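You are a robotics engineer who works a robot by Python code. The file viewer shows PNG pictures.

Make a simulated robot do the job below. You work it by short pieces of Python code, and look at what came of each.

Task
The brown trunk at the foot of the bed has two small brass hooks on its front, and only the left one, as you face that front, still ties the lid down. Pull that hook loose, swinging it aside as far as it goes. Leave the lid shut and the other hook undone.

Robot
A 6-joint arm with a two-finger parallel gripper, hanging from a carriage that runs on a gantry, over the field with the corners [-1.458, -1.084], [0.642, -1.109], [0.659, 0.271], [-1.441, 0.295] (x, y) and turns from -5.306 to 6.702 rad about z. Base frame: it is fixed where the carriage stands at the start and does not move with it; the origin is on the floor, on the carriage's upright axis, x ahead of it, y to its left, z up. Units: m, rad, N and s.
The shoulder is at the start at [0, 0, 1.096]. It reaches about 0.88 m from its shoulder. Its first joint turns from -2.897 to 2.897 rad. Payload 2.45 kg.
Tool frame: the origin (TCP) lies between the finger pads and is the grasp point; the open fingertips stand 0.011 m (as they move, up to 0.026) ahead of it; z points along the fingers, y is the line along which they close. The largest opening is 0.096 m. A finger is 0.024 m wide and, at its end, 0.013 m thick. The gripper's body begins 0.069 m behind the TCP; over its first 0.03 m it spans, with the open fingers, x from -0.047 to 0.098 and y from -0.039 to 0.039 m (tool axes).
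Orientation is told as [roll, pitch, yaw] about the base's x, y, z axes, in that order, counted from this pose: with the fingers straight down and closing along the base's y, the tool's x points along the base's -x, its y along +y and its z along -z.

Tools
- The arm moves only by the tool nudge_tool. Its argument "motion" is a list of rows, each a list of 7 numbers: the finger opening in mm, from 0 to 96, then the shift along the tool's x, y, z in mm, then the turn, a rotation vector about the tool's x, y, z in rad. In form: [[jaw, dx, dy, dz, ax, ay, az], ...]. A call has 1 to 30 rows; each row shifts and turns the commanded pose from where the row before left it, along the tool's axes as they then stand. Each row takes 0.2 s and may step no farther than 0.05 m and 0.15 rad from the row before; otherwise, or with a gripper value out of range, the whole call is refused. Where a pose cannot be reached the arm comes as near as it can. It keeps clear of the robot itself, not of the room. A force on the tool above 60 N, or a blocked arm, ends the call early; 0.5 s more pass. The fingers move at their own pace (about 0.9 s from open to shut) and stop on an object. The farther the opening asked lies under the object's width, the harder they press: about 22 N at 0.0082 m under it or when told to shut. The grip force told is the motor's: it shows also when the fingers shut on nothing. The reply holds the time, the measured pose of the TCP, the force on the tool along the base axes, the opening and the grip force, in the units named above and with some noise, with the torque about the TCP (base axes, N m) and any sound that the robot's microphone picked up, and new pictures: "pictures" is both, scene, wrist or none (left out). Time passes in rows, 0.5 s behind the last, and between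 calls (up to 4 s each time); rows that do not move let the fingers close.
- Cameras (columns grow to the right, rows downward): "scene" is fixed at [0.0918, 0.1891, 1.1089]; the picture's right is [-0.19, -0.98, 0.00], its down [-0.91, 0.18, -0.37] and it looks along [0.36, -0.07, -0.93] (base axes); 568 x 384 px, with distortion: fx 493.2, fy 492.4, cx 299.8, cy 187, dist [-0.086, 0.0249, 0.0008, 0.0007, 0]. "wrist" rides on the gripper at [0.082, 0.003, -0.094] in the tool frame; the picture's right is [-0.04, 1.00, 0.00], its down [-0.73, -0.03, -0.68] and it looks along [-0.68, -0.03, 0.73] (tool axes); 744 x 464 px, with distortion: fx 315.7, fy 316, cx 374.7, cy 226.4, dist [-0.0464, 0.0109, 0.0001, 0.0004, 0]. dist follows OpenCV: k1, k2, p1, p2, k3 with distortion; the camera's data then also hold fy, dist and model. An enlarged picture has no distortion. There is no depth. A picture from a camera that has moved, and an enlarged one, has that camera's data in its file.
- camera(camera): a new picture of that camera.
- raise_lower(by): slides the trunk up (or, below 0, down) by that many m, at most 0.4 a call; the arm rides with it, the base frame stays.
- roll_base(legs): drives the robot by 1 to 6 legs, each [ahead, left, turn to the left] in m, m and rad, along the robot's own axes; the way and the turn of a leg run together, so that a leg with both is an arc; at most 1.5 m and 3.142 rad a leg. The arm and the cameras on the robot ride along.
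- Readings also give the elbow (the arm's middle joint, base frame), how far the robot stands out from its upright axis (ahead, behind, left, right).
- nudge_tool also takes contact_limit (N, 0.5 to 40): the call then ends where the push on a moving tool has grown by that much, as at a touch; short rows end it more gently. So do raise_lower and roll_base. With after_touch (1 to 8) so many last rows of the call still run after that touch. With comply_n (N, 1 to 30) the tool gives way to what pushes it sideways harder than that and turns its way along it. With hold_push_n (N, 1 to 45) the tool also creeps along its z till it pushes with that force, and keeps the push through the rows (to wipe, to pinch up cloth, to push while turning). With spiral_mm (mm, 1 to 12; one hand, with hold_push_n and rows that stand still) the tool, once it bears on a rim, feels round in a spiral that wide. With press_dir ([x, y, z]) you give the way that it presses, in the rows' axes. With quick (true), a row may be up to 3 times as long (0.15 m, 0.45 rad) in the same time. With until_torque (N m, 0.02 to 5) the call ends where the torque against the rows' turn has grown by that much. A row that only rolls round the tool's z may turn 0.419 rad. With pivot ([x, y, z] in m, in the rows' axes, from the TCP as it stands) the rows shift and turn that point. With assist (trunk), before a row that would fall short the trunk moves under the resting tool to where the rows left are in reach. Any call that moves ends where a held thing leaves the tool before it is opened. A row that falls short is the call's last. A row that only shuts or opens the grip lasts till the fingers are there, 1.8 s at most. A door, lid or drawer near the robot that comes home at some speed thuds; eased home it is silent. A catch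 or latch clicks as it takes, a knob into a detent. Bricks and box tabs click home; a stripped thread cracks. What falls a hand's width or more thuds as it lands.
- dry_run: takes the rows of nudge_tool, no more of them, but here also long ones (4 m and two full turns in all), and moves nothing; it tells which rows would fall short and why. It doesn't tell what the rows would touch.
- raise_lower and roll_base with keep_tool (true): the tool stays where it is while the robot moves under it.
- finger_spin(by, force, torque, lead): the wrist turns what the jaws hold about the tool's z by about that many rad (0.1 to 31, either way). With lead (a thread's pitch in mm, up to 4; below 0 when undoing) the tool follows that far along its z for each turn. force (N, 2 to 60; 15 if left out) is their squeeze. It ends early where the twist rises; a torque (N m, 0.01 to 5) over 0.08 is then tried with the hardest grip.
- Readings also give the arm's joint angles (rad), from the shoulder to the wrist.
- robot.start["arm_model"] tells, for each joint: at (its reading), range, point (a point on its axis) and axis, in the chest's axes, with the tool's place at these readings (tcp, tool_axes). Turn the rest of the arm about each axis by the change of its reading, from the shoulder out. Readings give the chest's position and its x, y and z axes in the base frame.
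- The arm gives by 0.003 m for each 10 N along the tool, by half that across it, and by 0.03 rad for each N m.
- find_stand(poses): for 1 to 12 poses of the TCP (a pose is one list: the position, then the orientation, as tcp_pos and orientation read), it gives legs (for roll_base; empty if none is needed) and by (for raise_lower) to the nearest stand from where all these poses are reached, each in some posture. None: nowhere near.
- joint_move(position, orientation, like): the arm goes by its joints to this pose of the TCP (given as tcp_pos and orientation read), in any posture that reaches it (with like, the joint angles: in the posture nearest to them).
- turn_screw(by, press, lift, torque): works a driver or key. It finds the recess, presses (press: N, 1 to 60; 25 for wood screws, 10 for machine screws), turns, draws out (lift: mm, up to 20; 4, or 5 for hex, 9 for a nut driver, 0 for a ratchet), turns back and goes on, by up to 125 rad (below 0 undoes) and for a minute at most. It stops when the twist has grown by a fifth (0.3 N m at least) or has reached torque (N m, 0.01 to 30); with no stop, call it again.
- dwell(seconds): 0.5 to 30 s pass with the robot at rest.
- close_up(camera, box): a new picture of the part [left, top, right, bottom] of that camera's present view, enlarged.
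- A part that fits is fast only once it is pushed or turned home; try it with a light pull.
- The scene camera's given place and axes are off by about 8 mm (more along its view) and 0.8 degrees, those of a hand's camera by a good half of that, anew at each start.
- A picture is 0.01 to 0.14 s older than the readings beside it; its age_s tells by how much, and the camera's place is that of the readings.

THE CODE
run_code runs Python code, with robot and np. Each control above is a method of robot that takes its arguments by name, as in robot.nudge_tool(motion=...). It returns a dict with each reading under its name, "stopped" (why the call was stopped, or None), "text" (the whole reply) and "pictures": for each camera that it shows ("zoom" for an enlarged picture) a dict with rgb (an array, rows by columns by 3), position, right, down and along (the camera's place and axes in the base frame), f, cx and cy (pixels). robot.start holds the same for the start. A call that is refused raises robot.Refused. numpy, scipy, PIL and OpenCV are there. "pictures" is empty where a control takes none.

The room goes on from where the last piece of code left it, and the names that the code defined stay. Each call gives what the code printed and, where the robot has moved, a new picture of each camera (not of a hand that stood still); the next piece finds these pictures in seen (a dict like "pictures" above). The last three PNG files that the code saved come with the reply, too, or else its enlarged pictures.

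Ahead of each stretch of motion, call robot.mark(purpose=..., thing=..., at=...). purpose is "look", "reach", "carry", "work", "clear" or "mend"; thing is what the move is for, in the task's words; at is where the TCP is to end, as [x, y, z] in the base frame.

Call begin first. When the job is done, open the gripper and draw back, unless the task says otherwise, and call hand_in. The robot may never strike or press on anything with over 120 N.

Request:
begin()

```text
The code runs in /workdir/runs/start0.
t: 0.0
tcp_pos: [0.4553, -0.0323, 0.5543]
orientation: [0.001, 0.0, -0.001]
force: [0.4, 0.8, 0.4]
wrist_torque: [-0.03, -0.03, 0.02]
finger_gap: 0.0958
grasp_force: 0.2
joint angles: [0.068, 0.337, 0.0, 1.358, 0.0, -1.696, -0.068]
elbow: [0.1527, -0.009, 0.7747]
trunk travel left (down, up): [-0.05, 0.552]
robot x, y, heading: [0.0002, -0.0024, 0.004]
stands out: [0.504, 0.094, 0.131, 0.101]
chest position: [-0.0002, -0.0003, 1.0967]
chest axes: [[1.0, 0.0, 0.0], [0.0, 1.0, 0.0], [0.0, 0.0, 1.0]]
at 0 s; pictures: scene, wrist
```

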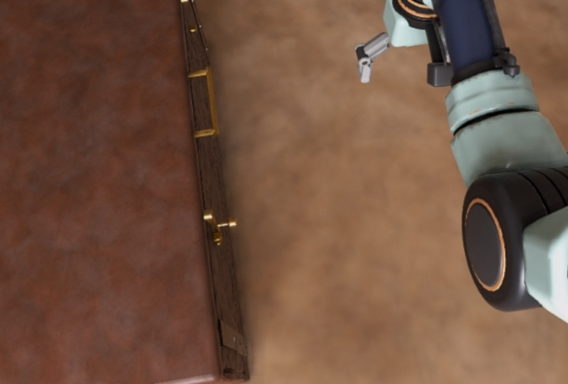

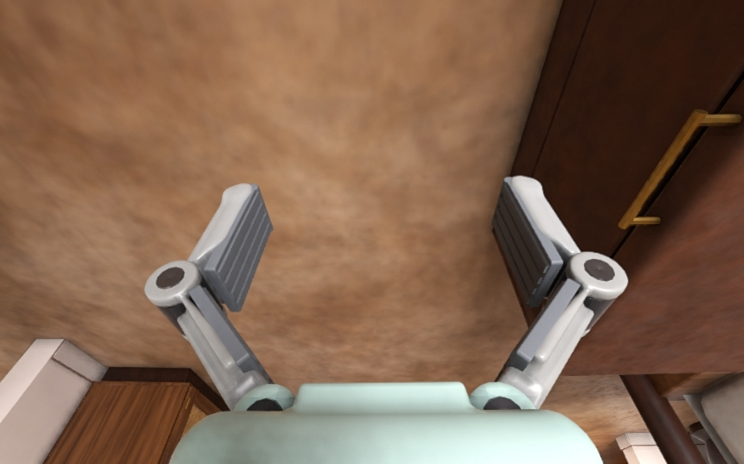

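```python
from PIL import Image
print(robot.start.keys())
for k,v in robot.start['pictures'].items():
    print(k,{a:b for a,b in v.items() if a!='rgb'})
print(robot.start['arm_model'])
r=robot.close_up(camera='scene',box=[180,190,270,260])
Image.fromarray(r['pictures']['zoom']['rgb']).save('z1.png'); z1=r['pictures']['zoom']
r=robot.close_up(camera='scene',box=[150,0,250,70])
Image.fromarray(r['pictures']['zoom']['rgb']).save('z2.png'); z2=r['pictures']['zoom']
r=robot.close_up(camera='scene',box=[100,0,350,384])
Image.fromarray(r['pictures']['zoom']['rgb']).save('z3.png'); z3=r['pictures']['zoom']
print({a:b for a,b in z1.items() if a!='rgb'}, z1['rgb'].shape)
```

```text
dict_keys(['stopped', 'text', 't', 'tcp_pos', 'orientation', 'force', 'wrist_torque', 'finger_gap', 'grasp_force', 'joint angles', 'elbow', 'trunk travel left (down, up)', 'robot x, y, heading', 'stands out', 'chest position', 'chest axes', 'pictures', 'arm_model'])
scene {'position': array([0.0918, 0.1891, 1.1089]), 'right': array([-0.19  , -0.9818,  0.    ]), 'down': array([-0.9115,  0.1764, -0.3715]), 'along': array([ 0.3647, -0.0706, -0.9284]), 'f': 493.2, 'cx': 299.8, 'cy': 187.0, 'fy': 492.4, 'dist': array([-0.086 ,  0.0249,  0.0008,  0.0007,  0.    ]), 'model': 'radial', 'age_s': 0.031}
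wrist {'position': array([ 0.3743, -0.0275,  0.6487]), 'right': array([4.170e-02, 9.991e-01, 6.000e-04]), 'down': array([ 0.7342, -0.0309,  0.6783]), 'along': array([ 0.6777, -0.0279, -0.7348]), 'f': 315.7, 'cx': 374.7, 'cy': 226.4, 'fy': 316.0, 'dist': array([-0.0464,  0.0109,  0.0001,  0.0004,  0.    ]), 'model': 'radial', 'age_s': 0.049}
{'at': [0.06877, 0.3372, 0.0, 1.35839, 0.0, -1.69576, -0.06877], 'range': [[-2.86234, 2.86234], [-1.15192, 2.16421], [0.0, 0.0], [0.03491, 2.56563], [-2.86234, 2.86234], [-2.00713, 0.95993], [-3.00197, 3.00197]], 'point': [[0.0, 0.0, 0.1009], [0.0, 0.0, 0.0], [0.0351, -0.0024, -0.1002], [0.1512, -0.0104, -0.322], [0.252, -0.0174, -0.346], [0.4566, -0.0314, -0.3203], [0.4566, -0.0314, -0.3903]], 'axis': [[0.0, 0.0, -1.0], [-0.0687, -0.9976, 0.0], [0.0, 0.0, 0.0], [-0.0687, -0.9976, 0.0], [0.9899, -0.0682, 0.1245], [-0.0687, -0.9976, 0.0], [0.0, 0.0, -1.0]], 'slides': [False, False, False, False, False, False, False], 'tcp': [0.4566, -0.0315, -0.5419], 'tool_axes': [[-1.0, 0.0, 0.0], [0.0, 1.0, 0.0], [0.0, 0.0, -1.0]]}
{'position': array([0.0918, 0.1891, 1.1089]), 'right': array([-0.19  , -0.9818,  0.    ]), 'down': array([-0.9115,  0.1764, -0.3715]), 'along': array([ 0.3647, -0.0706, -0.9284]), 'f': 2674.8, 'cx': 691.9, 'cy': -16.4, 'age_s': 0.031} (383, 568, 3)
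at 0 s; pictures: z1.png, z2.png, z3.png
```

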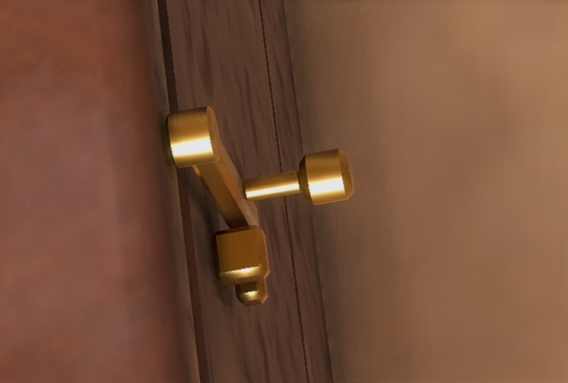

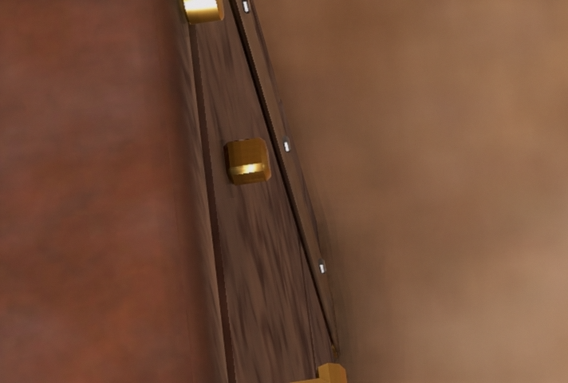

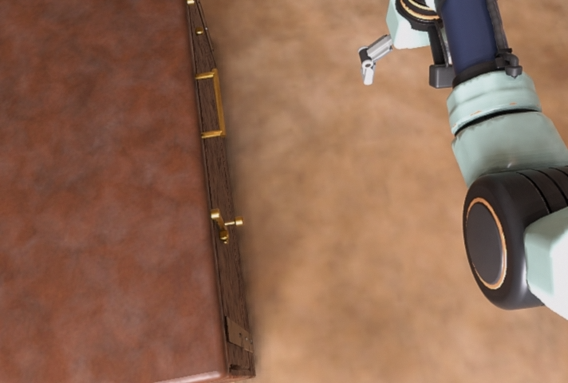

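```python
def cu(cam,box,name):
    r=robot.close_up(camera=cam,box=box); z=r['pictures']['zoom']
    Image.fromarray(z['rgb']).save(name); print(name,z['rgb'].shape,{a:b for a,b in z.items() if a!='rgb'}); return z
a1=cu('scene',[160,55,280,145],'a1.png')
a2=cu('wrist',[580,90,744,250],'a2.png')
a3=cu('wrist',[450,0,744,464],'a3.png')
```

```text
a1.png (383, 568, 3) {'position': array([0.0918, 0.1891, 1.1089]), 'right': array([-0.19  , -0.9818,  0.    ]), 'down': array([-0.9115,  0.1764, -0.3715]), 'along': array([ 0.3647, -0.0706, -0.9284]), 'f': 2051.6, 'cx': 620.2, 'cy': 557.9, 'age_s': 0.031}
a2.png (462, 744, 3) {'position': array([ 0.3743, -0.0275,  0.6487]), 'right': array([4.170e-02, 9.991e-01, 6.000e-04]), 'down': array([ 0.7342, -0.0309,  0.6783]), 'along': array([ 0.6777, -0.0279, -0.7348]), 'f': 869.6, 'cx': -367.4, 'cy': 393.9, 'age_s': 0.049}
a3.png (462, 744, 3) {'position': array([ 0.3743, -0.0275,  0.6487]), 'right': array([4.170e-02, 9.991e-01, 6.000e-04]), 'down': array([ 0.7342, -0.0309,  0.6783]), 'along': array([ 0.6777, -0.0279, -0.7348]), 'f': 299.2, 'cx': 361.5, 'cy': 225.3, 'age_s': 0.049}
at 0 s; pictures: a1.png, a2.png, a3.png
```

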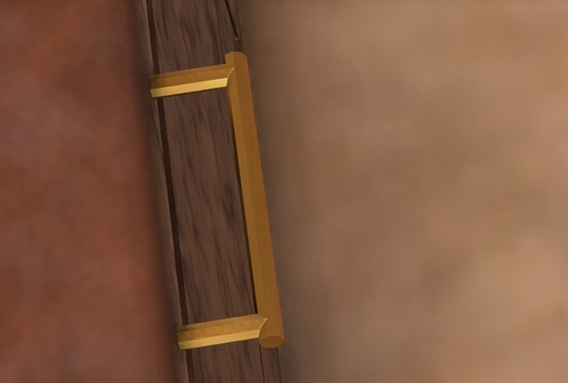

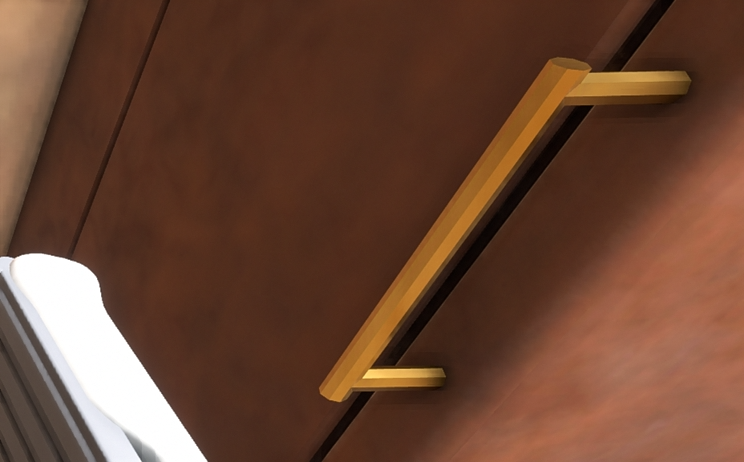

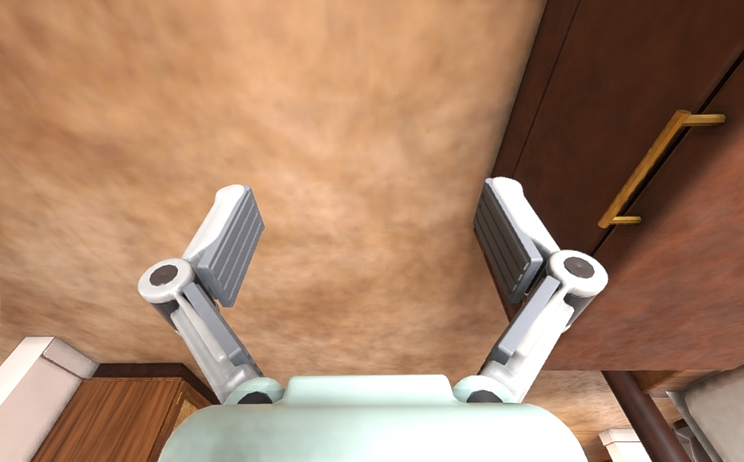

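```python
import cv2
def ray(p,u,v):
    if 'dist' in p:
        K=np.array([[p['f'],0,p['cx']],[0,p.get('fy',p['f']),p['cy']],[0,0,1]])
        x,y=cv2.undistortPoints(np.array([[[u,v]]],float),K,np.array(p['dist'],float))[0,0]
    else:
        x=(u-p['cx'])/p['f'];y=(v-p['cy'])/p['f']
    d=x*np.array(p['right'])+y*np.array(p['down'])+np.array(p['along'])
    return np.array(p['position']),d/np.linalg.norm(d)
def tri(*rs):
    A=np.zeros((3,3));b=np.zeros(3)
    for o,d in rs:
        M=np.eye(3)-np.outer(d,d);A+=M;b+=M@o
    X=np.linalg.solve(A,b)
    return X,[float(np.linalg.norm(np.cross(X-o,d))) for o,d in rs]
def onplane(r,p0,n):
    o,d=r; t=np.dot(np.array(p0)-o,n)/np.dot(d,n); return o+t*d
def proj(p,X):
    d=np.array(X)-p['position']; x=d@p['right']/(d@p['along']); y=d@p['down']/(d@p['along'])
    if 'dist' in p:
        k=p['dist'];r2=x*x+y*y;s=1+k[0]*r2+k[1]*r2*r2
        x,y=x*s+2*k[2]*x*y+k[3]*(r2+2*x*x),y*s+k[2]*(r2+2*y*y)+2*k[3]*x*y
    return np.array([p['cx']+p['f']*x,p['cy']+p.get('fy',p['f'])*y])
np.set_printoptions(precision=4,suppress=True)
print('near end',tri(ray(a1,271,342),ray(a2,570,65)))
print('far end',tri(ray(a1,236,55),ray(a2,331,394)))
print('near foot',tri(ray(a1,180,337),ray(a2,688,84)))
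print('far foot',tri(ray(a1,152,86),ray(a2,443,378)))
S=robot.start['pictures']['scene']
for uv in [(250,379),(243,320),(222,377),(220,150)]:
    print(uv,onplane(ray(S,*uv),[0,0,0],[0,0,1]))
```

```text
near end (array([0.4917, 0.2523, 0.3874]), [3.856204020469514e-05, 3.856204020465951e-05])
far end (array([0.6294, 0.2496, 0.3862]), [0.0005973594106796252, 0.0005973594106797418])
near foot (array([0.4973, 0.2866, 0.3926]), [0.0004784653118767562, 0.000478465311876699])
far foot (array([0.618 , 0.2853, 0.3904]), [0.0002986468133042151, 0.0002986468133040594])
(250, 379) [0.1167 0.2919 0.    ]
(243, 320) [0.2414 0.2875 0.    ]
(222, 377) [0.1315 0.3498 0.    ]
(220, 150) [0.6636 0.282  0.    ]
at 0 s; pictures: none, as the robot has not moved
```

```python
for nm,p,uv in [('pivot foot',z1,(169,140)),('pivot face',z1,(214,133)),('peg foot',z1,(217,258)),('peg face',z1,(266,252)),('knob',z1,(328,176)),('knob end',z1,(352,174)),('stem foot',z1,(246,189)),('toe',z1,(252,292)),('R pivot face',z2,(222,3)),('R peg foot',z2,(227,163)),('R peg face',z2,(268,160))]:
    r=ray(p,*uv); print(nm,[onplane(r,[0,0,z],[0,0,1]) for z in (0.40,0.37,0.34,0.31)])
b1=cu('scene',[195,200,245,255],'b1.png')
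b2=cu('scene',[170,0,220,45],'b2.png')
```

```text
pivot foot [array([0.3519, 0.2873, 0.4   ]), array([0.3629, 0.2915, 0.37  ]), array([0.3739, 0.2956, 0.34  ]), array([0.3849, 0.2998, 0.31  ])]
pivot face [array([0.3515, 0.2747, 0.4   ]), array([0.3625, 0.2784, 0.37  ]), array([0.3735, 0.282 , 0.34  ]), array([0.3845, 0.2856, 0.31  ])]
peg foot [array([0.3155, 0.2784, 0.4   ]), array([0.3249, 0.2822, 0.37  ]), array([0.3344, 0.286 , 0.34  ]), array([0.3438, 0.2898, 0.31  ])]
peg face [array([0.3146, 0.265 , 0.4   ]), array([0.324 , 0.2682, 0.37  ]), array([0.3334, 0.2715, 0.34  ]), array([0.3429, 0.2747, 0.31  ])]
knob [array([0.333 , 0.2453, 0.4   ]), array([0.3432, 0.2476, 0.37  ]), array([0.3534, 0.25  , 0.34  ]), array([0.3636, 0.2524, 0.31  ])]
knob end [array([0.3323, 0.2386, 0.4   ]), array([0.3425, 0.2407, 0.37  ]), array([0.3527, 0.2428, 0.34  ]), array([0.3629, 0.2449, 0.31  ])]
stem foot [array([0.3336, 0.2681, 0.4   ]), array([0.3438, 0.2714, 0.37  ]), array([0.354 , 0.2748, 0.34  ]), array([0.3643, 0.2781, 0.31  ])]
toe [array([0.3041, 0.2703, 0.4   ]), array([0.3131, 0.2737, 0.37  ]), array([0.3221, 0.2771, 0.34  ]), array([0.331 , 0.2806, 0.31  ])]
R pivot face [array([0.7792, 0.2677, 0.4   ]), array([0.8083, 0.271 , 0.37  ]), array([0.8374, 0.2744, 0.34  ]), array([0.8665, 0.2777, 0.31  ])]
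R peg foot [array([0.7095, 0.2734, 0.4   ]), array([0.7356, 0.277 , 0.37  ]), array([0.7617, 0.2805, 0.34  ]), array([0.7879, 0.2841, 0.31  ])]
R peg face [array([0.7081, 0.2595, 0.4   ]), array([0.7341, 0.2625, 0.37  ]), array([0.7602, 0.2655, 0.34  ]), array([0.7863, 0.2685, 0.31  ])]
b1.png (383, 568, 3) {'position': array([0.0918, 0.1891, 1.1089]), 'right': array([-0.19  , -0.9818,  0.    ]), 'down': array([-0.9115,  0.1764, -0.3715]), 'along': array([ 0.3647, -0.0706, -0.9284]), 'f': 3407.4, 'cx': 837.5, 'cy': -90.3, 'age_s': 0.031}
b2.png (383, 568, 3) {'position': array([0.0918, 0.1891, 1.1089]), 'right': array([-0.19  , -0.9818,  0.    ]), 'down': array([-0.9115,  0.1764, -0.3715]), 'along': array([ 0.3647, -0.0706, -0.9284]), 'f': 3992.2, 'cx': 1146.2, 'cy': 1545.9, 'age_s': 0.031}
at 0 s; pictures: b1.png, b2.png
```

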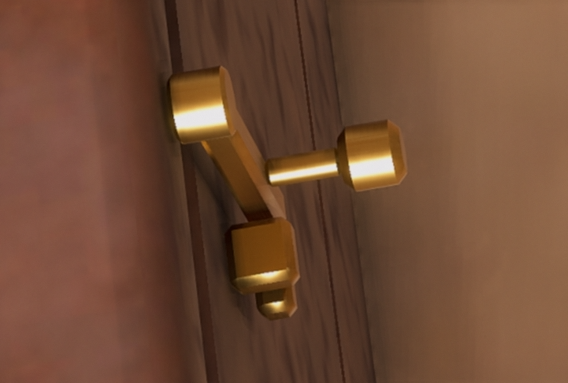

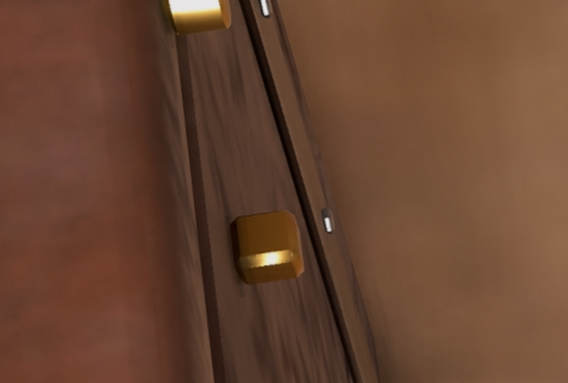

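```python
from scipy.spatial.transform import Rotation as Rot
from scipy.optimize import least_squares
AM=robot.start['arm_model']; idx=[0,1,3,4,5,6]
at=np.array(AM['at'])[idx]; rng=np.array(AM['range'])[idx]; PT=np.array(AM['point'])[idx]; AX=np.array(AM['axis'])[idx]
AX=AX/np.linalg.norm(AX,axis=1)[:,None]
R0=np.array(AM['tool_axes']).T
def fk(q):
    R=np.eye(3);t=np.zeros(3);pts=[]
    for i in range(6):
        pts.append(R@PT[i]+t)
        Ri=Rot.from_rotvec(AX[i]*(q[i]-at[i])).as_matrix()
        t=R@(PT[i]-Ri@PT[i])+t;R=R@Ri
    return R@np.array(AM['tcp'])+t,R@R0,pts
def ik(p,R,q0):
    def f(q):
        a,b,_=fk(q);return np.r_[a-p,0.2*Rot.from_matrix(b.T@R).as_rotvec()]
    s=least_squares(f,np.clip(q0,rng[:,0]+1e-4,rng[:,1]-1e-4),bounds=(rng[:,0],rng[:,1]));return s.x,np.linalg.norm(s.fun)
def Rtool(tilt,phi):
    # tilt from vertical toward +y; phi = ccw turn as seen from the front (about -y)
    return Rot.from_rotvec([0,-phi,0]).as_matrix()@Rot.from_rotvec([tilt,0,0]).as_matrix()@Rot.from_rotvec([0,0,np.pi/2]).as_matrix()@R0
piv=np.array([0.354,0.25,0.395])
def knob(th,r=0.055): return piv+r*np.array([np.sin(th),0,-np.cos(th)])
D=np.radians
for bx,by,bz in [(0.2,0,1.0467),(0.25,0,1.0467),(0.3,0,1.0467),(0.3,-0.05,1.0467),(0.3,0,1.0967)]:
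  for tilt,ph0 in [(45,-40),(45,-20),(40,-40)]:
    q=at.copy();print((bx,by,bz),tilt,ph0)
    for th in (0,30,60,90,120):
        R=Rtool(D(tilt),D(ph0+th));p=knob(D(th))-0.012*R[:,2]
        q,e=ik(p-np.array([bx,by,bz]),R,q);print('   ',th,q.round(2),round(e,4))
```

```text
(0.2, 0, 1.0467) 45 -40
    0 [-0.32  0.11  0.72  0.98 -1.36 -1.45] 0.0
    30 [-0.38 -0.16  1.21  0.92 -1.08 -1.59] 0.0
    60 [-0.53 -0.33  1.4   1.   -0.62 -1.9 ] 0.0
    90 [-0.75 -0.42  1.41  1.88 -0.18 -3.  ] 0.0103
    120 [-1.14 -0.34  1.08  0.51  0.77 -1.78] 0.0
(0.2, 0, 1.0467) 45 -20
    0 [-0.38 -0.13  1.12  0.95 -1.17 -1.52] 0.0
    30 [-0.51 -0.29  1.32  0.99 -0.73 -1.81] 0.0
    60 [-0.73 -0.37  1.31  1.77 -0.23 -2.8 ] 0.0
    90 [-1.01 -0.33  1.07  0.33  0.6  -1.55] 0.0
    120 [-1.04 -0.27  0.91  0.27  0.96 -1.86] 0.0263
(0.2, 0, 1.0467) 40 -40
    0 [-0.36  0.11  0.77  0.91 -1.38 -1.38] 0.0
    30 [-0.44 -0.16  1.27  0.81 -1.08 -1.46] 0.0
    60 [-0.62 -0.34  1.46  0.76 -0.57 -1.62] 0.0
    90 [-0.95 -0.42  1.4   0.98  0.12 -1.99] 0.0
    120 [-1.32 -0.33  1.08  0.86  0.86 -2.01] 0.0
(0.25, 0, 1.0467) 45 -40
    0 [-0.38 -0.05  0.92  1.01 -1.34 -1.39] 0.0
    30 [-0.49 -0.28  1.31  0.95 -0.99 -1.54] 0.0
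    60 [-0.73 -0.43  1.46  1.   -0.45 -1.78] 0.0
    90 [-1.21 -0.47  1.39  1.01  0.3  -1.89] 0.0
    120 [-1.61 -0.38  1.12  1.04  0.96 -2.08] 0.007
(0.25, 0, 1.0467) 45 -20
    0 [-0.49 -0.25  1.23  0.99 -1.09 -1.48] 0.0
    30 [-0.69 -0.39  1.39  1.02 -0.58 -1.72] 0.0
    60 [-1.08 -0.44  1.34  0.61  0.12 -1.43] 0.0
    90 [-1.53 -0.36  1.09  1.02  0.84 -1.94] 0.0
    120 [-1.32 -0.35  1.01  0.55  0.96 -2.02] 0.0396
(0.25, 0, 1.0467) 40 -40
    0 [-0.43 -0.04  0.95  0.94 -1.35 -1.31] 0.0
    30 [-0.55 -0.28  1.37  0.83 -0.99 -1.39] 0.0
    60 [-0.84 -0.44  1.52  0.62 -0.42 -1.35] 0.0
    90 [-1.36 -0.46  1.43  1.51  0.45 -2.3 ] 0.0
    120 [-1.63 -0.38  1.17  1.17  0.96 -2.18] 0.017
(0.3, 0, 1.0467) 45 -40
    0 [-0.49 -0.18  1.04  1.07 -1.27 -1.35] 0.0
    30 [-0.66 -0.38  1.38  1.   -0.85 -1.48] 0.0
    60 [-1.08 -0.5   1.5   0.65 -0.2  -1.23] 0.0
    90 [-1.78 -0.48  1.39  1.57  0.74 -2.13] 0.0
    120 [-1.82 -0.43  1.23  1.24  0.96 -2.2 ] 0.0356
(0.3, 0, 1.0467) 45 -20
    0 [-0.65 -0.35  1.3   1.05 -0.95 -1.42] 0.0
    30 [-1.01 -0.47  1.43  0.96 -0.33 -1.46] 0.0
    60 [-1.63 -0.47  1.35  1.55  0.51 -2.04] 0.0
    90 [-1.86 -0.39  1.16  1.35  0.96 -2.09] 0.0183
    120 [-1.57 -0.4   1.08  0.75  0.96 -2.15] 0.062
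(0.3, 0, 1.0467) 40 -40
    0 [-0.53 -0.17  1.08  0.99 -1.29 -1.26] 0.0
    30 [-0.73 -0.38  1.44  0.85 -0.86 -1.29] 0.0
    60 [-1.19 -0.5   1.55 -0.01 -0.28 -0.51] 0.0
    90 [-1.85 -0.46  1.42 -1.38 -0.85  0.88] 0.0
    120 [-2.21 -0.28  1.05 -1.52 -1.43  0.9 ] 0.0
(0.3, -0.05, 1.0467) 45 -40
    0 [-0.7  -0.1   0.97  1.18 -1.12 -1.28] 0.0
    30 [-0.89 -0.3   1.33  0.99 -0.71 -1.29] 0.0
    60 [-1.25 -0.4   1.44 -0.03 -0.2  -0.45] 0.0
    90 [-1.7  -0.37  1.34 -1.54 -0.68  0.93] 0.0
    120 [-2.   -0.21  0.99 -1.75 -1.23  0.92] 0.0
(0.3, -0.05, 1.0467) 45 -20
    0 [-0.88 -0.26  1.24  1.09 -0.8  -1.28] 0.0
    30 [-1.2  -0.37  1.37  0.59 -0.26 -0.96] 0.0
    60 [-1.61 -0.36  1.3   1.64  0.5  -2.16] 0.0
    90 [-1.83 -0.26  1.07  1.35  0.96 -2.13] 0.01
    120 [-1.66 -0.29  1.04  0.91  0.96 -2.27] 0.058
(0.3, -0.05, 1.0467) 40 -40
    0 [-0.73 -0.08  1.    1.08 -1.16 -1.18] 0.0
    30 [-0.93 -0.29  1.37  0.81 -0.75 -1.1 ] 0.0
    60 [-1.31 -0.39  1.49 -0.25 -0.35 -0.19] 0.0
    90 [-1.76 -0.35  1.36 -1.37 -0.79  0.79] 0.0
    120 [-2.03 -0.17  0.97 -1.64 -1.3   0.88] 0.0
(0.3, 0, 1.0967) 45 -40
    0 [-0.49  0.05  0.5   1.18 -1.13 -1.66] 0.0
    30 [-0.66 -0.26  1.08  1.16 -0.77 -1.71] 0.0
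    60 [-1.08 -0.39  1.22  1.69 -0.12 -2.27] 0.0
    90 [-1.78 -0.35  1.08  1.38  0.76 -1.86] 0.0
    120 [-1.78 -0.32  0.97  1.13  0.96 -2.03] 0.0414
(0.3, 0, 1.0967) 45 -20
    0 [-0.66 -0.22  0.96  1.2  -0.86 -1.66] 0.0
    30 [-1.01 -0.35  1.13  1.51 -0.27 -2.03] 0.0
    60 [-1.63 -0.34  1.03  1.23  0.55 -1.67] 0.0
    90 [-1.82 -0.25  0.84  1.21  0.96 -1.88] 0.0236
    120 [-1.55 -0.31  0.89  0.72  0.96 -2.06] 0.0747
(0.3, 0, 1.0967) 40 -40
    0 [-0.53  0.03  0.61  1.08 -1.14 -1.52] 0.0
    30 [-0.73 -0.27  1.15  0.99 -0.75 -1.5 ] 0.0
    60 [-1.19 -0.4   1.28 -0.02 -0.12 -0.5 ] 0.0
    90 [-1.85 -0.34  1.13  1.6   0.83 -2.02] 0.0
    120 [-1.8  -0.31  1.01  1.25  0.96 -2.11] 0.0502
at 0 s; pictures: none, as the robot has not moved
```

```python
res=[]
for bx in (0.12,0.16,0.2,0.25):
 for by in (0,0.06,0.12,0.18):
  for tilt,ph0 in [(45,-50),(45,-60),(55,-50)]:
    q=at.copy();Q=[];E=[]
    for th in (0,25,50,75,100,115):
        R=Rtool(D(tilt),D(ph0+th));p=knob(D(th))-0.012*R[:,2]
        q,e=ik(p-np.array([bx,by,1.0467]),R,q);Q.append(q);E.append(e)
    Q=np.array(Q)
    if max(E)<0.002: print((bx,by),tilt,ph0,'q5',Q[:,4].round(2),'elbow',Q[:,2].round(2))
```

```text
(0.25, 0) 45 -50 q5 [-1.4  -1.21 -0.87 -0.37  0.29  0.71] elbow [0.62 1.15 1.41 1.51 1.44 1.32]
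at 0 s; pictures: none, as the robot has not moved
```

```python
for bx in (0.16,0.2,0.25,0.3):
 for by in (0.03,0.08,0.14,0.2):
  for tilt,ph0 in [(45,-45),(45,-55)]:
    q=np.array([-0.2,0,0.8,1,-1.4,-1.4]);Q=[];E=[]
    for th in (0,25,50,75,100,115):
        R=Rtool(D(tilt),D(ph0+th));p=knob(D(th))-0.012*R[:,2]
        q,e=ik(p-np.array([bx,by,1.0467]),R,q);Q.append(q);E.append(e)
    Q=np.array(Q)
    print((bx,by),tilt,ph0,'q5',Q[:,4].round(2),'elb',Q[:,2].round(2),'q1',Q[:,0].round(1),np.round(E,3))
```

```text
(0.16, 0.03) 45 -45 q5 [-1.35 -1.3  -1.03 -0.67 -0.42 -0.27] elb [0.22 0.99 1.29 1.4  1.41 1.53] q1 [-0.2 -0.2 -0.2 -0.3 -0.4 -0.5] [0.005 0.    0.    0.    0.012 0.049]
(0.16, 0.03) 45 -55 q5 [-1.41 -1.38 -1.17 -0.84 -0.48 -0.37] elb [0.22 0.78 1.22 1.42 1.44 1.49] q1 [-0.2 -0.2 -0.2 -0.3 -0.4 -0.5] [0.024 0.    0.    0.    0.    0.022]
(0.16, 0.08) 45 -45 q5 [-1.42 -1.41 -1.18 -0.9  -0.72 -0.56] elb [0.22 1.01 1.31 1.42 1.43 1.57] q1 [-0.  -0.  -0.  -0.  -0.1 -0.2] [0.003 0.    0.    0.    0.013 0.053]
(0.16, 0.08) 45 -55 q5 [-1.48 -1.48 -1.3  -1.03 -0.78 -0.68] elb [0.22 0.81 1.23 1.43 1.45 1.51] q1 [-0.  -0.  -0.  -0.  -0.  -0.1] [0.022 0.    0.    0.    0.    0.024]
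(0.16, 0.14) 45 -45 q5 [-1.5  -1.54 -1.36 -1.17 -1.08 -0.95] elb [0.22 0.99 1.29 1.4  1.45 1.59] q1 [0.2 0.2 0.2 0.3 0.4 0.3] [0.005 0.    0.    0.    0.021 0.063]
(0.16, 0.14) 45 -55 q5 [-1.55 -1.58 -1.45 -1.26 -1.14 -1.07] elb [0.22 0.78 1.22 1.42 1.44 1.53] q1 [0.2 0.2 0.2 0.3 0.4 0.4] [0.024 0.    0.    0.    0.    0.032]
(0.16, 0.2) 45 -45 q5 [-1.55 -1.63 -1.5  -1.39 -1.35 -1.31] elb [0.22 0.92 1.24 1.35 1.45 1.56] q1 [0.4 0.4 0.5 0.6 0.7 0.6] [0.01  0.    0.    0.    0.032 0.074]
(0.16, 0.2) 45 -55 q5 [-1.6  -1.64 -1.57 -1.44 -1.41 -1.37] elb [0.22 0.69 1.16 1.37 1.39 1.52] q1 [0.3 0.4 0.4 0.5 0.7 0.7] [0.028 0.    0.    0.    0.001 0.043]
(0.2, 0.03) 45 -45 q5 [-1.44 -1.28 -0.98 -0.59 -0.31 -0.14] elb [0.58 1.12 1.37 1.46 1.48 1.59] q1 [-0.2 -0.2 -0.3 -0.4 -0.6 -0.7] [0.    0.    0.    0.    0.018 0.054]
(0.2, 0.03) 45 -55 q5 [-1.42 -1.38 -1.14 -0.77 -0.36 -0.26] elb [0.22 0.95 1.32 1.48 1.48 1.55] q1 [-0.2 -0.2 -0.3 -0.3 -0.5 -0.6] [0.012 0.    0.    0.    0.    0.028]
(0.2, 0.08) 45 -45 q5 [-1.55 -1.42 -1.16 -0.88 -0.68 -0.44] elb [0.62 1.14 1.39 1.47 1.5  1.63] q1 [-0.  -0.  -0.  -0.  -0.1 -0.3] [0.    0.    0.    0.    0.018 0.058]
(0.2, 0.08) 45 -55 q5 [-1.49 -1.5  -1.29 -1.   -0.76 -0.62] elb [0.22 0.97 1.33 1.5  1.49 1.57] q1 [-0.  -0.  -0.  -0.  -0.1 -0.2] [0.01  0.    0.    0.    0.    0.029]
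(0.2, 0.14) 45 -45 q5 [-1.64 -1.56 -1.38 -1.23 -1.12 -0.89] elb [0.58 1.12 1.37 1.46 1.53 1.65] q1 [0.2 0.2 0.3 0.4 0.4 0.2] [0.    0.    0.    0.    0.03  0.071]
(0.2, 0.14) 45 -55 q5 [-1.56 -1.62 -1.47 -1.29 -1.24 -1.09] elb [0.22 0.95 1.32 1.48 1.48 1.6 ] q1 [0.2 0.2 0.3 0.4 0.5 0.4] [0.011 0.    0.    0.    0.    0.042]
(0.2, 0.2) 45 -45 q5 [-1.65 -1.67 -1.55 -1.47 -1.44 -1.38] elb [0.41 1.06 1.32 1.41 1.52 1.62] q1 [0.4 0.5 0.6 0.7 0.8 0.7] [0.    0.    0.    0.    0.044 0.086]
(0.2, 0.2) 45 -55 q5 [-1.62 -1.71 -1.61 -1.5  -1.5  -1.45] elb [0.22 0.88 1.26 1.43 1.48 1.59] q1 [0.4 0.4 0.5 0.7 0.8 0.8] [0.016 0.    0.    0.    0.014 0.056]
(0.25, 0.03) 45 -45 q5 [-1.46 -1.23 -0.88 -0.39  0.38  0.85] elb [0.83 1.24 1.45 1.51 1.4  1.26] q1 [-0.2 -0.3 -0.4 -0.6 -1.2 -1.6] [0. 0. 0. 0. 0. 0.]
(0.25, 0.03) 45 -55 q5 [-1.46 -1.36 -1.07 -0.63  0.1   0.56] elb [0.4  1.1  1.41 1.54 1.51 1.41] q1 [-0.2 -0.3 -0.3 -0.5 -0.9 -1.4] [0. 0. 0. 0. 0. 0.]
(0.25, 0.08) 45 -45 q5 [-1.58 -1.4  -1.13 -0.83 -0.57 -0.28] elb [0.85 1.25 1.47 1.52 1.57 1.69] q1 [-0.  -0.  -0.  -0.1 -0.2 -0.5] [0.    0.    0.    0.    0.026 0.065]
(0.25, 0.08) 45 -55 q5 [-1.57 -1.5  -1.26 -0.96 -0.7  -0.5 ] elb [0.47 1.12 1.42 1.56 1.53 1.64] q1 [-0.  -0.  -0.  -0.  -0.1 -0.3] [0.    0.    0.    0.    0.    0.038]
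(0.25, 0.14) 45 -45 q5 [-1.7  -1.58 -1.41 -1.35 -1.11 -0.27] elb [0.83 1.24 1.45 1.51 1.61 1.73] q1 [ 0.2  0.3  0.4  0.6  0.5 -0.4] [0.    0.    0.    0.    0.045 0.079]
(0.25, 0.14) 45 -55 q5 [-1.64 -1.65 -1.49 -1.36 -1.33 -0.82] elb [0.4  1.1  1.41 1.54 1.58 1.68] q1 [0.2 0.3 0.3 0.5 0.7 0.2] [0.    0.    0.    0.    0.018 0.056]
(0.25, 0.2) 45 -45 q5 [-1.77 -1.71 -1.61 -1.61 -1.54 -1.46] elb [0.74 1.18 1.4  1.46 1.61 1.7 ] q1 [0.5 0.6 0.7 1.  0.9 0.8] [0.    0.    0.    0.    0.064 0.105]
(0.25, 0.2) 45 -55 q5 [-1.63 -1.76 -1.66 -1.6  -1.61 -1.56] elb [0.22 1.04 1.36 1.49 1.58 1.67] q1 [0.4 0.5 0.6 0.9 1.  0.9] [0.003 0.    0.    0.    0.035 0.076]
(0.3, 0.03) 45 -45 q5 [-1.42 -1.15 -0.72 -0.05  0.96  0.96] elb [0.97 1.32 1.5  1.53 1.41 1.34] q1 [-0.3 -0.4 -0.6 -1.2 -2.  -1.9] [0.    0.    0.    0.    0.002 0.027]
(0.3, 0.03) 45 -55 q5 [-1.49 -1.29 -0.95 -0.37  0.65  0.96] elb [0.71 1.21 1.48 1.58 1.52 1.44] q1 [-0.3 -0.3 -0.5 -0.8 -1.7 -2. ] [0.    0.    0.    0.    0.    0.012]
(0.3, 0.08) 45 -45 q5 [-1.58 -1.37 -1.07 -0.7  -0.56 -0.31] elb [0.99 1.34 1.52 1.54 1.61 1.72] q1 [-0.  -0.  -0.1 -0.2 -0.3 -0.6] [0.    0.    0.    0.    0.037 0.077]
(0.3, 0.08) 45 -55 q5 [-1.62 -1.48 -1.22 -0.89 -0.68 -0.52] elb [0.73 1.23 1.49 1.59 1.56 1.68] q1 [-0.  -0.  -0.  -0.1 -0.2 -0.4] [0.    0.    0.    0.    0.008 0.049]
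(0.3, 0.14) 45 -45 q5 [-1.74 -1.61 -1.48 -1.53 -0.29 -0.17] elb [0.97 1.32 1.5  1.56 1.68 1.77] q1 [ 0.3  0.4  0.6  1.  -0.5 -0.6] [0.    0.    0.    0.01  0.051 0.083]
(0.3, 0.14) 45 -55 q5 [-1.74 -1.67 -1.53 -1.52 -1.36 -0.26] elb [0.71 1.21 1.48 1.58 1.67 1.74] q1 [ 0.3  0.3  0.5  0.8  0.7 -0.5] [0.    0.    0.    0.    0.043 0.059]
(0.3, 0.2) 45 -45 q5 [-1.82 -1.75 -1.69 -1.7  -1.62  0.93] elb [0.9  1.27 1.45 1.54 1.68 1.19] q1 [ 0.6  0.7  1.   1.1  1.  -1.2] [0.    0.    0.    0.025 0.089 0.   ]
(0.3, 0.2) 45 -55 q5 [-1.79 -1.8  -1.72 -1.74 -1.69 -1.64] elb [0.59 1.15 1.43 1.53 1.66 1.73] q1 [0.5 0.6 0.8 1.2 1.1 1. ] [0.    0.    0.    0.    0.061 0.102]
at 0 s; pictures: none, as the robot has not moved
```

```python
W=robot.start['pictures']['wrist']
for X in [(0.78,0.279,0.395),(0.76,0.279,0.34),(0.835,0.25,0.395),(0.85,0.279,0.395)]: print(proj(W,X))
c1=cu('wrist',[490,250,650,400],'c1.png')
q=np.array([-0.2,0,0.8,1,-1.4,-1.4])
for th in (0,25,50,75,100,115):
    R=Rtool(D(45),D(-50+th));p=knob(D(th))-0.012*R[:,2]
    q,e=ik(p-np.array([0.2,0.06,1.0467]),R,q);print(th,q,e)
```

```text
[594.9067 305.7643]
[582.7821 267.9906]
[561.7448 325.9541]
[576.0879 330.109 ]
c1.png (462, 744, 3) {'position': array([ 0.3743, -0.0275,  0.6487]), 'right': array([0.0417, 0.9991, 0.0006]), 'down': array([ 0.7342, -0.0309,  0.6783]), 'along': array([ 0.6777, -0.0279, -0.7348]), 'f': 931.4, 'cx': -221.2, 'cy': -70.2, 'age_s': 0.049}
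0 [-0.0885  0.3356  0.2217  0.8615 -1.4342 -1.6387] 0.0008053160774698643
25 [-0.1    -0.0656  1.0598  0.8374 -1.411  -1.6122] 2.2595430762514715e-11
50 [-0.1258 -0.2625  1.3614  0.8719 -1.159  -1.8385] 1.841926791088561e-08
75 [-0.1788 -0.4163  1.4865  1.0593 -0.8288 -2.2366] 1.218660192400034e-09
100 [-0.2914 -0.5061  1.4605  1.6346 -0.5511 -3.002 ] 0.002979828028223173
115 [-0.4112 -0.5611  1.5904  1.579  -0.4066 -3.002 ] 0.04204475343630194
at 0 s; pictures: c1.png
```

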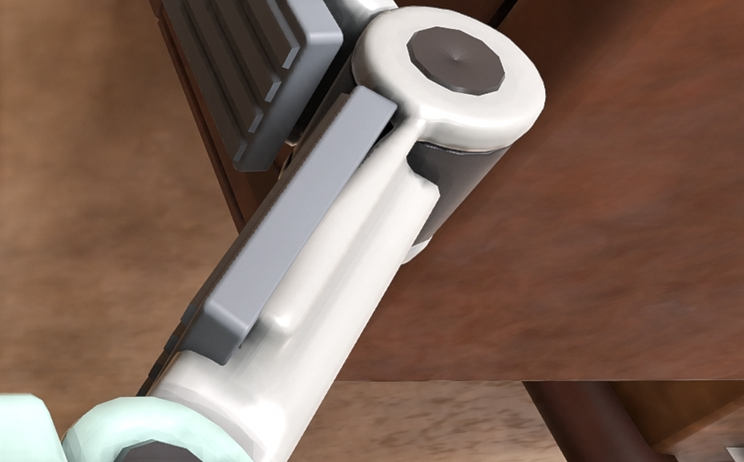

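```python
out=[]
for bx in (0.18,0.21,0.24,0.27):
 for by in (0.0,0.03,0.06,0.09,0.12):
  for tilt in (35,40,45):
   for ph0 in (-50,-60):
    q=np.array([-0.2,0,0.8,1,-1.4,-1.4]);ok=-1;Q=[]
    for th in range(0,131,10):
        R=Rtool(D(tilt),D(ph0+th));p=knob(D(th))-0.012*R[:,2]
        q,e=ik(p-np.array([bx,by,1.0467]),R,q)
        if e>0.001 or q[4]>-0.3 or q[5]<-2.9 or q[2]<0.45: break
        ok=th;Q.append(q)
    if ok>=90: out.append((ok,bx,by,tilt,ph0,Q[0].round(2),Q[-1].round(2)))
for o in sorted(out,key=lambda o:-o[0]): print(o)
```

```text
(130, 0.24, 0.0, 35, -50, array([-0.42,  0.17,  0.61,  0.9 , -1.44, -1.31]), array([-1.84, -0.32,  1.13, -1.71, -1.22,  0.86]))
(130, 0.27, 0.0, 35, -50, array([-0.47,  0.06,  0.76,  0.93, -1.44, -1.25]), array([-2.06, -0.29,  1.11, -1.55, -1.38,  0.84]))
(130, 0.27, 0.03, 35, -50, array([-0.36,  0.02,  0.81,  0.86, -1.51, -1.3 ]), array([-2.2 , -0.35,  1.15, -1.46, -1.48,  0.87]))
(90, 0.21, 0.06, 40, -50, array([-0.14,  0.22,  0.49,  0.8 , -1.52, -1.5 ]), array([-0.44, -0.53,  1.55,  1.25, -0.4 , -2.44]))
(90, 0.21, 0.09, 35, -50, array([-0.09,  0.2 ,  0.56,  0.68, -1.59, -1.48]), array([-0.33, -0.57,  1.6 ,  1.11, -0.43, -2.37]))
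(90, 0.21, 0.09, 40, -50, array([-0.03,  0.21,  0.51,  0.72, -1.57, -1.54]), array([-0.12, -0.55,  1.55,  1.25, -0.66, -2.63]))
(90, 0.21, 0.12, 35, -50, array([ 0.01,  0.2 ,  0.57,  0.6 , -1.63, -1.54]), array([ 0.05, -0.58,  1.6 ,  1.14, -0.72, -2.64]))
(90, 0.21, 0.12, 40, -50, array([ 0.07,  0.21,  0.51,  0.64, -1.62, -1.6 ]), array([ 0.24, -0.54,  1.55,  1.16, -0.94, -2.78]))
(90, 0.24, 0.06, 45, -50, array([-0.1 ,  0.08,  0.65,  0.86, -1.54, -1.5 ]), array([-0.38, -0.56,  1.51,  1.48, -0.51, -2.71]))
(90, 0.24, 0.09, 40, -50, array([-0.04,  0.07,  0.71,  0.73, -1.62, -1.5 ]), array([-0.18, -0.61,  1.57,  1.32, -0.6 , -2.68]))
(90, 0.24, 0.09, 45, -50, array([ 0.02,  0.08,  0.65,  0.77, -1.6 , -1.56]), array([ 0.08, -0.57,  1.52,  1.3 , -0.88, -2.83]))
(90, 0.24, 0.12, 35, -50, array([ 0.02,  0.07,  0.75,  0.6 , -1.68, -1.51]), array([ 0.09, -0.65,  1.62,  1.18, -0.73, -2.73]))
(90, 0.24, 0.12, 40, -50, array([ 0.08,  0.08,  0.7 ,  0.64, -1.67, -1.56]), array([ 0.36, -0.61,  1.57,  1.15, -1.01, -2.87]))
(90, 0.27, 0.09, 40, -50, array([-0.04, -0.03,  0.83,  0.73, -1.63, -1.48]), array([-0.39, -0.67,  1.58,  1.49, -0.42, -2.72]))
(90, 0.27, 0.12, 35, -50, array([ 0.02, -0.03,  0.87,  0.6 , -1.7 , -1.5 ]), array([ 0.25, -0.71,  1.63,  1.19, -0.83, -2.87]))
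at 0 s; pictures: none, as the robot has not moved
```

```python
out=[]
for bx in (0.28,0.32,0.36,0.40,0.45,0.5):
 for by in (-0.15,-0.1,-0.05,0.0):
  for tilt in (35,40,45):
   for ph0 in (-40,-50):
    q=np.array([-0.6,0,0.8,1,-1.2,-1.2]) if bx<0.4 else np.array([-1.3,0,0.8,1,-1.2,-1.2]);ok=-1;Q=[]
    for th in range(0,131,10):
        R=Rtool(D(tilt),D(ph0+th));p=knob(D(th))-0.012*R[:,2]
        q,e=ik(p-np.array([bx,by,1.0467]),R,q)
        if e>0.001 or q[4]>-0.2 or abs(q[5])>2.9 or q[2]<0.4: break
        ok=th;Q.append(q)
    if ok>=110:
        Q=np.array(Q);out.append((ok,bx,by,tilt,ph0,round(Q[:,4].max(),2),round(Q[:,2].min(),2),np.abs(np.diff(Q,axis=0)).max().round(2),Q[0].round(2),Q[-1].round(2)))
for o in sorted(out,key=lambda o:o[7])[:40]: print(*o)
```

```text
120 0.32 -0.15 35 -40 -0.58 0.47 0.36 [-1.04  0.16  0.75  1.13 -0.97 -1.02] [-1.95  0.23  0.47 -1.66 -1.31  0.96]
110 0.36 -0.15 35 -40 -0.59 0.73 0.36 [-1.16  0.09  0.84  1.15 -0.89 -0.94] [-2.04  0.15  0.73 -1.46 -1.26  0.86]
120 0.4 -0.15 35 -50 -0.6 0.62 0.36 [-1.21  0.17  0.62  1.38 -0.93 -1.06] [-2.16  0.2   0.69 -1.38 -1.36  0.86]
110 0.4 -0.15 35 -40 -0.57 0.6 0.37 [-1.29  0.04  0.9   1.19 -0.8  -0.87] [-2.15  0.24  0.6  -1.4  -1.34  0.92]
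120 0.28 -0.15 35 -40 -0.55 0.58 0.38 [-0.93  0.26  0.6   1.11 -1.02 -1.12] [-1.82  0.17  0.58 -1.75 -1.22  0.93]
130 0.36 -0.1 35 -50 -0.6 0.74 0.38 [-0.99  0.06  0.76  1.23 -1.09 -1.06] [-2.19  0.09  0.74 -1.47 -1.47  0.84]
130 0.32 -0.1 35 -50 -0.59 0.64 0.39 [-0.87  0.16  0.64  1.18 -1.16 -1.13] [-2.05  0.01  0.83 -1.56 -1.37  0.82]
130 0.36 -0.15 35 -50 -0.61 0.42 0.39 [-1.08  0.25  0.48  1.34 -1.01 -1.15] [-2.09  0.29  0.42 -1.55 -1.4   0.95]
120 0.36 -0.1 35 -40 -0.58 0.66 0.39 [-1.07 -0.05  1.01  1.11 -0.97 -0.95] [-2.17  0.11  0.66 -1.49 -1.45  0.89]
130 0.4 -0.1 35 -50 -0.59 0.59 0.39 [-1.14 -0.    0.84  1.3  -1.   -1.01] [-2.3   0.19  0.59 -1.39 -1.55  0.9 ]
110 0.45 -0.15 35 -50 -0.55 0.7 0.39 [-1.38  0.11  0.7   1.47 -0.81 -1.01] [-2.24  0.2   0.79 -1.22 -1.34  0.86]
120 0.32 -0.1 35 -40 -0.56 0.76 0.4 [-0.94  0.01  0.94  1.07 -1.06 -1.02] [-2.03  0.04  0.76 -1.58 -1.36  0.86]
120 0.4 -0.1 35 -40 -0.57 0.48 0.4 [-1.23 -0.1   1.06  1.15 -0.85 -0.88] [-2.28  0.23  0.48 -1.41 -1.52  0.97]
130 0.28 -0.1 35 -40 -0.52 0.46 0.42 [-0.83  0.1   0.83  1.03 -1.12 -1.09] [-1.91  0.14  0.46 -1.8  -1.42  0.99]
120 0.45 -0.1 35 -50 -0.54 0.73 0.42 [-1.34 -0.05  0.9   1.41 -0.85 -0.96] [-2.38  0.18  0.73 -1.24 -1.53  0.89]
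130 0.36 -0.15 40 -50 -0.48 0.5 0.43 [-1.09  0.21  0.5   1.45 -0.97 -1.22] [-2.08  0.19  0.58 -1.62 -1.34  0.91]
120 0.36 -0.15 40 -40 -0.45 0.45 0.44 [-1.16  0.06  0.83  1.28 -0.83 -1.05] [-2.07  0.24  0.45 -1.65 -1.33  0.99]
130 0.36 -0.05 35 -50 -0.57 0.89 0.44 [-0.87 -0.07  0.92  1.16 -1.19 -1.08] [-2.31 -0.04  0.89 -1.38 -1.57  0.83]
120 0.4 -0.15 40 -50 -0.47 0.63 0.44 [-1.22  0.13  0.63  1.51 -0.88 -1.16] [-2.16  0.14  0.76 -1.44 -1.3   0.86]
130 0.4 -0.05 35 -50 -0.55 0.78 0.44 [-1.03 -0.13  0.98  1.24 -1.08 -1.03] [-2.43  0.05  0.78 -1.3  -1.65  0.87]
110 0.45 -0.1 35 -40 -0.51 0.65 0.44 [-1.45 -0.13  1.09  1.21 -0.69 -0.78] [-2.37  0.2   0.65 -1.25 -1.5   0.94]
120 0.32 -0.15 40 -40 -0.44 0.6 0.45 [-1.03  0.13  0.75  1.24 -0.92 -1.11] [-1.93  0.15  0.6  -1.74 -1.24  0.94]
130 0.32 -0.05 35 -50 -0.55 0.82 0.45 [-0.74  0.02  0.82  1.09 -1.27 -1.13] [-2.17 -0.12  0.97 -1.48 -1.46  0.81]
130 0.36 -0.05 35 -40 -0.55 0.47 0.45 [-0.96 -0.17  1.13  1.07 -1.05 -1.  ] [-2.32  0.14  0.47 -1.45 -1.65  0.97]
130 0.32 -0.05 35 -40 -0.53 0.62 0.46 [-0.81 -0.1   1.06  1.02 -1.15 -1.07] [-2.18  0.03  0.62 -1.57 -1.57  0.92]
110 0.4 -0.15 40 -40 -0.44 0.68 0.46 [-1.3   0.02  0.89  1.33 -0.73 -0.99] [-2.15  0.17  0.68 -1.47 -1.28  0.92]
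120 0.4 -0.05 35 -40 -0.53 0.72 0.46 [-1.14 -0.22  1.17  1.13 -0.92 -0.93] [-2.42  0.07  0.72 -1.31 -1.63  0.91]
110 0.5 -0.15 35 -50 -0.48 0.54 0.47 [-1.57  0.09  0.72  1.58 -0.68 -0.99] [-2.35  0.35  0.54 -1.18 -1.38  0.98]
120 0.28 -0.15 40 -40 -0.41 0.6 0.48 [-0.92  0.22  0.6   1.22 -0.98 -1.2 ] [-1.79  0.1   0.66 -1.84 -1.14  0.95]
130 0.36 -0.1 40 -50 -0.47 0.76 0.48 [-0.99  0.03  0.76  1.34 -1.05 -1.14] [-2.18  0.02  0.81 -1.54 -1.41  0.85]
130 0.4 -0.1 40 -50 -0.45 0.69 0.48 [-1.14 -0.03  0.84  1.42 -0.94 -1.1 ] [-2.3   0.11  0.69 -1.46 -1.5   0.88]
130 0.45 -0.05 35 -50 -0.51 0.55 0.48 [-1.28 -0.19  1.03  1.38 -0.9  -0.98] [-2.54  0.21  0.55 -1.22 -1.7   0.96]
130 0.28 -0.05 35 -50 -0.5 0.67 0.49 [-0.65  0.13  0.67  1.04 -1.31 -1.2 ] [-1.98 -0.17  1.02 -1.6  -1.32  0.81]
130 0.32 -0.1 40 -50 -0.46 0.64 0.49 [-0.86  0.12  0.64  1.27 -1.13 -1.2 ] [-2.04 -0.04  0.88 -1.63 -1.3   0.84]
120 0.36 -0.1 40 -40 -0.44 0.74 0.49 [-1.07 -0.08  1.    1.23 -0.9  -1.05] [-2.16  0.05  0.74 -1.56 -1.4   0.89]
130 0.28 -0.05 35 -40 -0.48 0.71 0.5 [-0.7  -0.02  0.97  0.97 -1.23 -1.12] [-2.   -0.04  0.71 -1.72 -1.46  0.91]
120 0.45 -0.15 40 -50 -0.42 0.55 0.5 [-1.41  0.08  0.7   1.63 -0.75 -1.13] [-2.29  0.27  0.55 -1.38 -1.38  0.95]
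120 0.45 -0.05 35 -40 -0.48 0.44 0.5 [-1.41 -0.26  1.2   1.22 -0.71 -0.83] [-2.53  0.25  0.44 -1.22 -1.67  1.02]
110 0.5 -0.1 35 -50 -0.46 0.8 0.5 [-1.57 -0.07  0.92  1.54 -0.68 -0.94] [-2.45  0.19  0.8  -1.11 -1.5   0.92]
130 0.32 -0.1 40 -40 -0.43 0.49 0.51 [-0.93 -0.01  0.93  1.17 -1.01 -1.11] [-2.05  0.12  0.49 -1.75 -1.44  0.97]
at 0 s; pictures: none, as the robot has not moved
```

```python
def show(r):
    for k in ['stopped','t','tcp_pos','orientation','force','wrist_torque','finger_gap','grasp_force','joint angles','robot x, y, heading','chest position','trunk travel left (down, up)']: print(k,':',r.get(k))
th=np.pi/4; d=np.array([0.34,-0.10]); c,s=np.cos(-th/2),np.sin(-th/2)
v=(th/2)/np.sin(th/2)*np.array([[c,-s],[s,c]])@d
robot.mark(purpose='reach',thing='left brass hook',at=[0.455,-0.032,0.504])
r=robot.roll_base(legs=[[float(v[0]),float(v[1]),th]],keep_tool=True); print(r['text'])
S2=r['pictures']['scene']
if not r['stopped']:
    r=robot.raise_lower(by=-0.05); print(r['text'])
```

```text
t: 8.0
tcp_pos: [0.4567, -0.0368, 0.5543]
orientation: [-0.001, 0.001, -0.016]
force: [-0.7, -0.7, -0.2]
wrist_torque: [-0.02, -0.02, 0.01]
finger_gap: 0.0958
grasp_force: 0.2
joint angles: [0.255, -0.602, 0.0, 2.267, -0.002, -1.665, 0.534]
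elbow: [0.1928, -0.1882, 0.7843]
trunk travel left (down, up): [-0.05, 0.552]
robot x, y, heading: [0.3373, -0.101, 0.77]
stands out: [0.319, 0.236, 0.131, 0.094]
chest position: [0.3384, -0.1045, 1.0956]
chest axes: [[0.7172, 0.6969, 0.0], [-0.6969, 0.7172, 0.0002], [0.0001, -0.0001, 1.0]]
t: 9.2
tcp_pos: [0.4572, -0.0357, 0.5047]
orientation: [-0.001, 0.001, -0.016]
force: [0.1, 0.6, -0.8]
wrist_torque: [-0.03, 0.0, -0.01]
finger_gap: 0.0958
grasp_force: 0.1
joint angles: [0.255, -0.602, 0.0, 2.258, -0.002, -1.658, 0.532]
elbow: [0.1916, -0.1879, 0.7372]
trunk travel left (down, up): [0.0, 0.602]
robot x, y, heading: [0.3374, -0.101, 0.77]
stands out: [0.319, 0.235, 0.131, 0.094]
chest position: [0.3396, -0.1046, 1.0489]
chest axes: [[0.7172, 0.6969, 0.0], [-0.6969, 0.7172, 0.0], [0.0, 0.0, 1.0]]
at 9 s; pictures: scene, wrist
```

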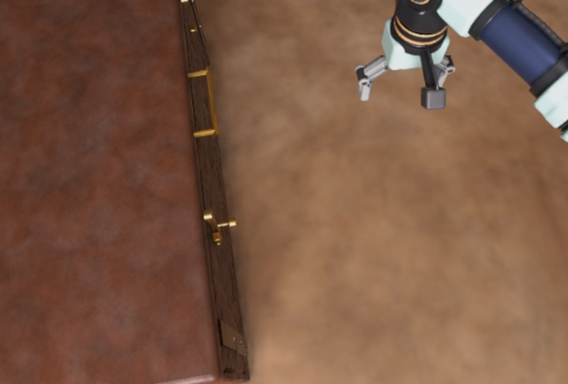

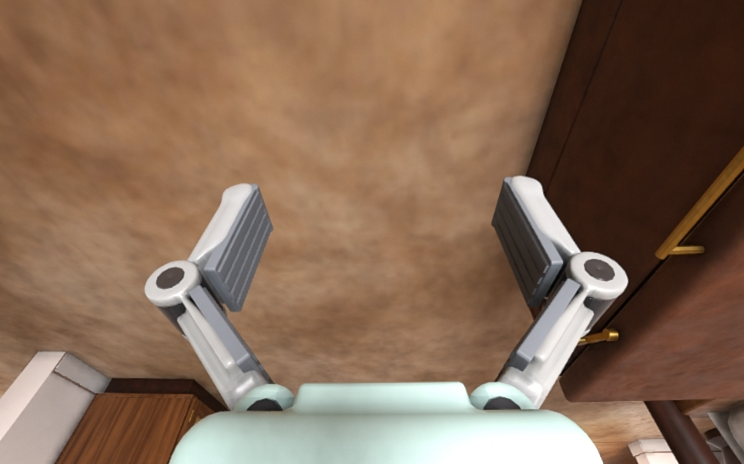

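```python
W2=seen['wrist']
d1=cu('wrist',[560,305,640,365],'d1.png')
print('pivot',onplane(ray(W2,611,335),[0,0.276,0],[0,1,0]))
```

```text
d1.png (462, 744, 3) {'position': array([ 0.3754, -0.0319,  0.5991]), 'right': array([ 0.0567,  0.9984, -0.0021]), 'down': array([ 0.7334, -0.0402,  0.6786]), 'along': array([ 0.6775, -0.04  , -0.7345]), 'f': 2299.9, 'cx': -1314.4, 'cy': -582.2, 'age_s': 0.045}
pivot [0.7983 0.276  0.3848]
at 9 s; pictures: d1.png
```

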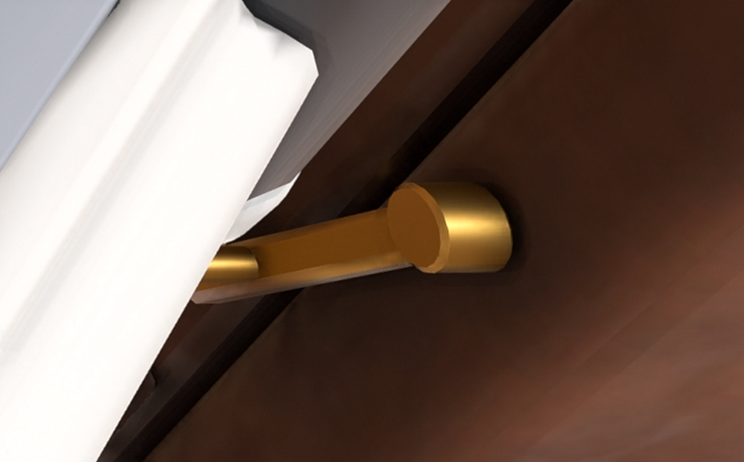

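```python
P,e=tri(ray(d1,418,227),ray(b2,228,0)); print('R pivot face',P,e)
for y in (0.270,):
    a=onplane(ray(d1,418,227),[0,y,0],[0,1,0])
    for dy in (0.002,0.004):
        b=onplane(ray(d1,255,263),[0,y+dy,0],[0,1,0]); print(a,b,b-a,np.degrees(np.arctan2((b-a)[0],-(b-a)[2])),np.linalg.norm(b-a))
    a=onplane(ray(d1,400,255),[0,y+.003,0],[0,1,0]);b=onplane(ray(d1,200,292),[0,y+.003,0],[0,1,0]);print(a,b,np.degrees(np.arctan2((b-a)[0],-(b-a)[2])))
```

```text
R pivot face [0.7959 0.2689 0.3845] [0.0009086864607426719, 0.0009086864607426749]
[0.7986 0.27   0.384 ] [0.8535 0.272  0.3631] [ 0.055   0.002  -0.0209] 69.20108937393843 0.05882637991617109
[0.7986 0.27   0.384 ] [0.8567 0.274  0.3615] [ 0.0581  0.004  -0.0224] 68.89325866748679 0.06241470480015076
[0.8117 0.273  0.3829] [0.8785 0.273  0.3571] 68.90522122676144
at 9 s; pictures: none, as the robot has not moved
```

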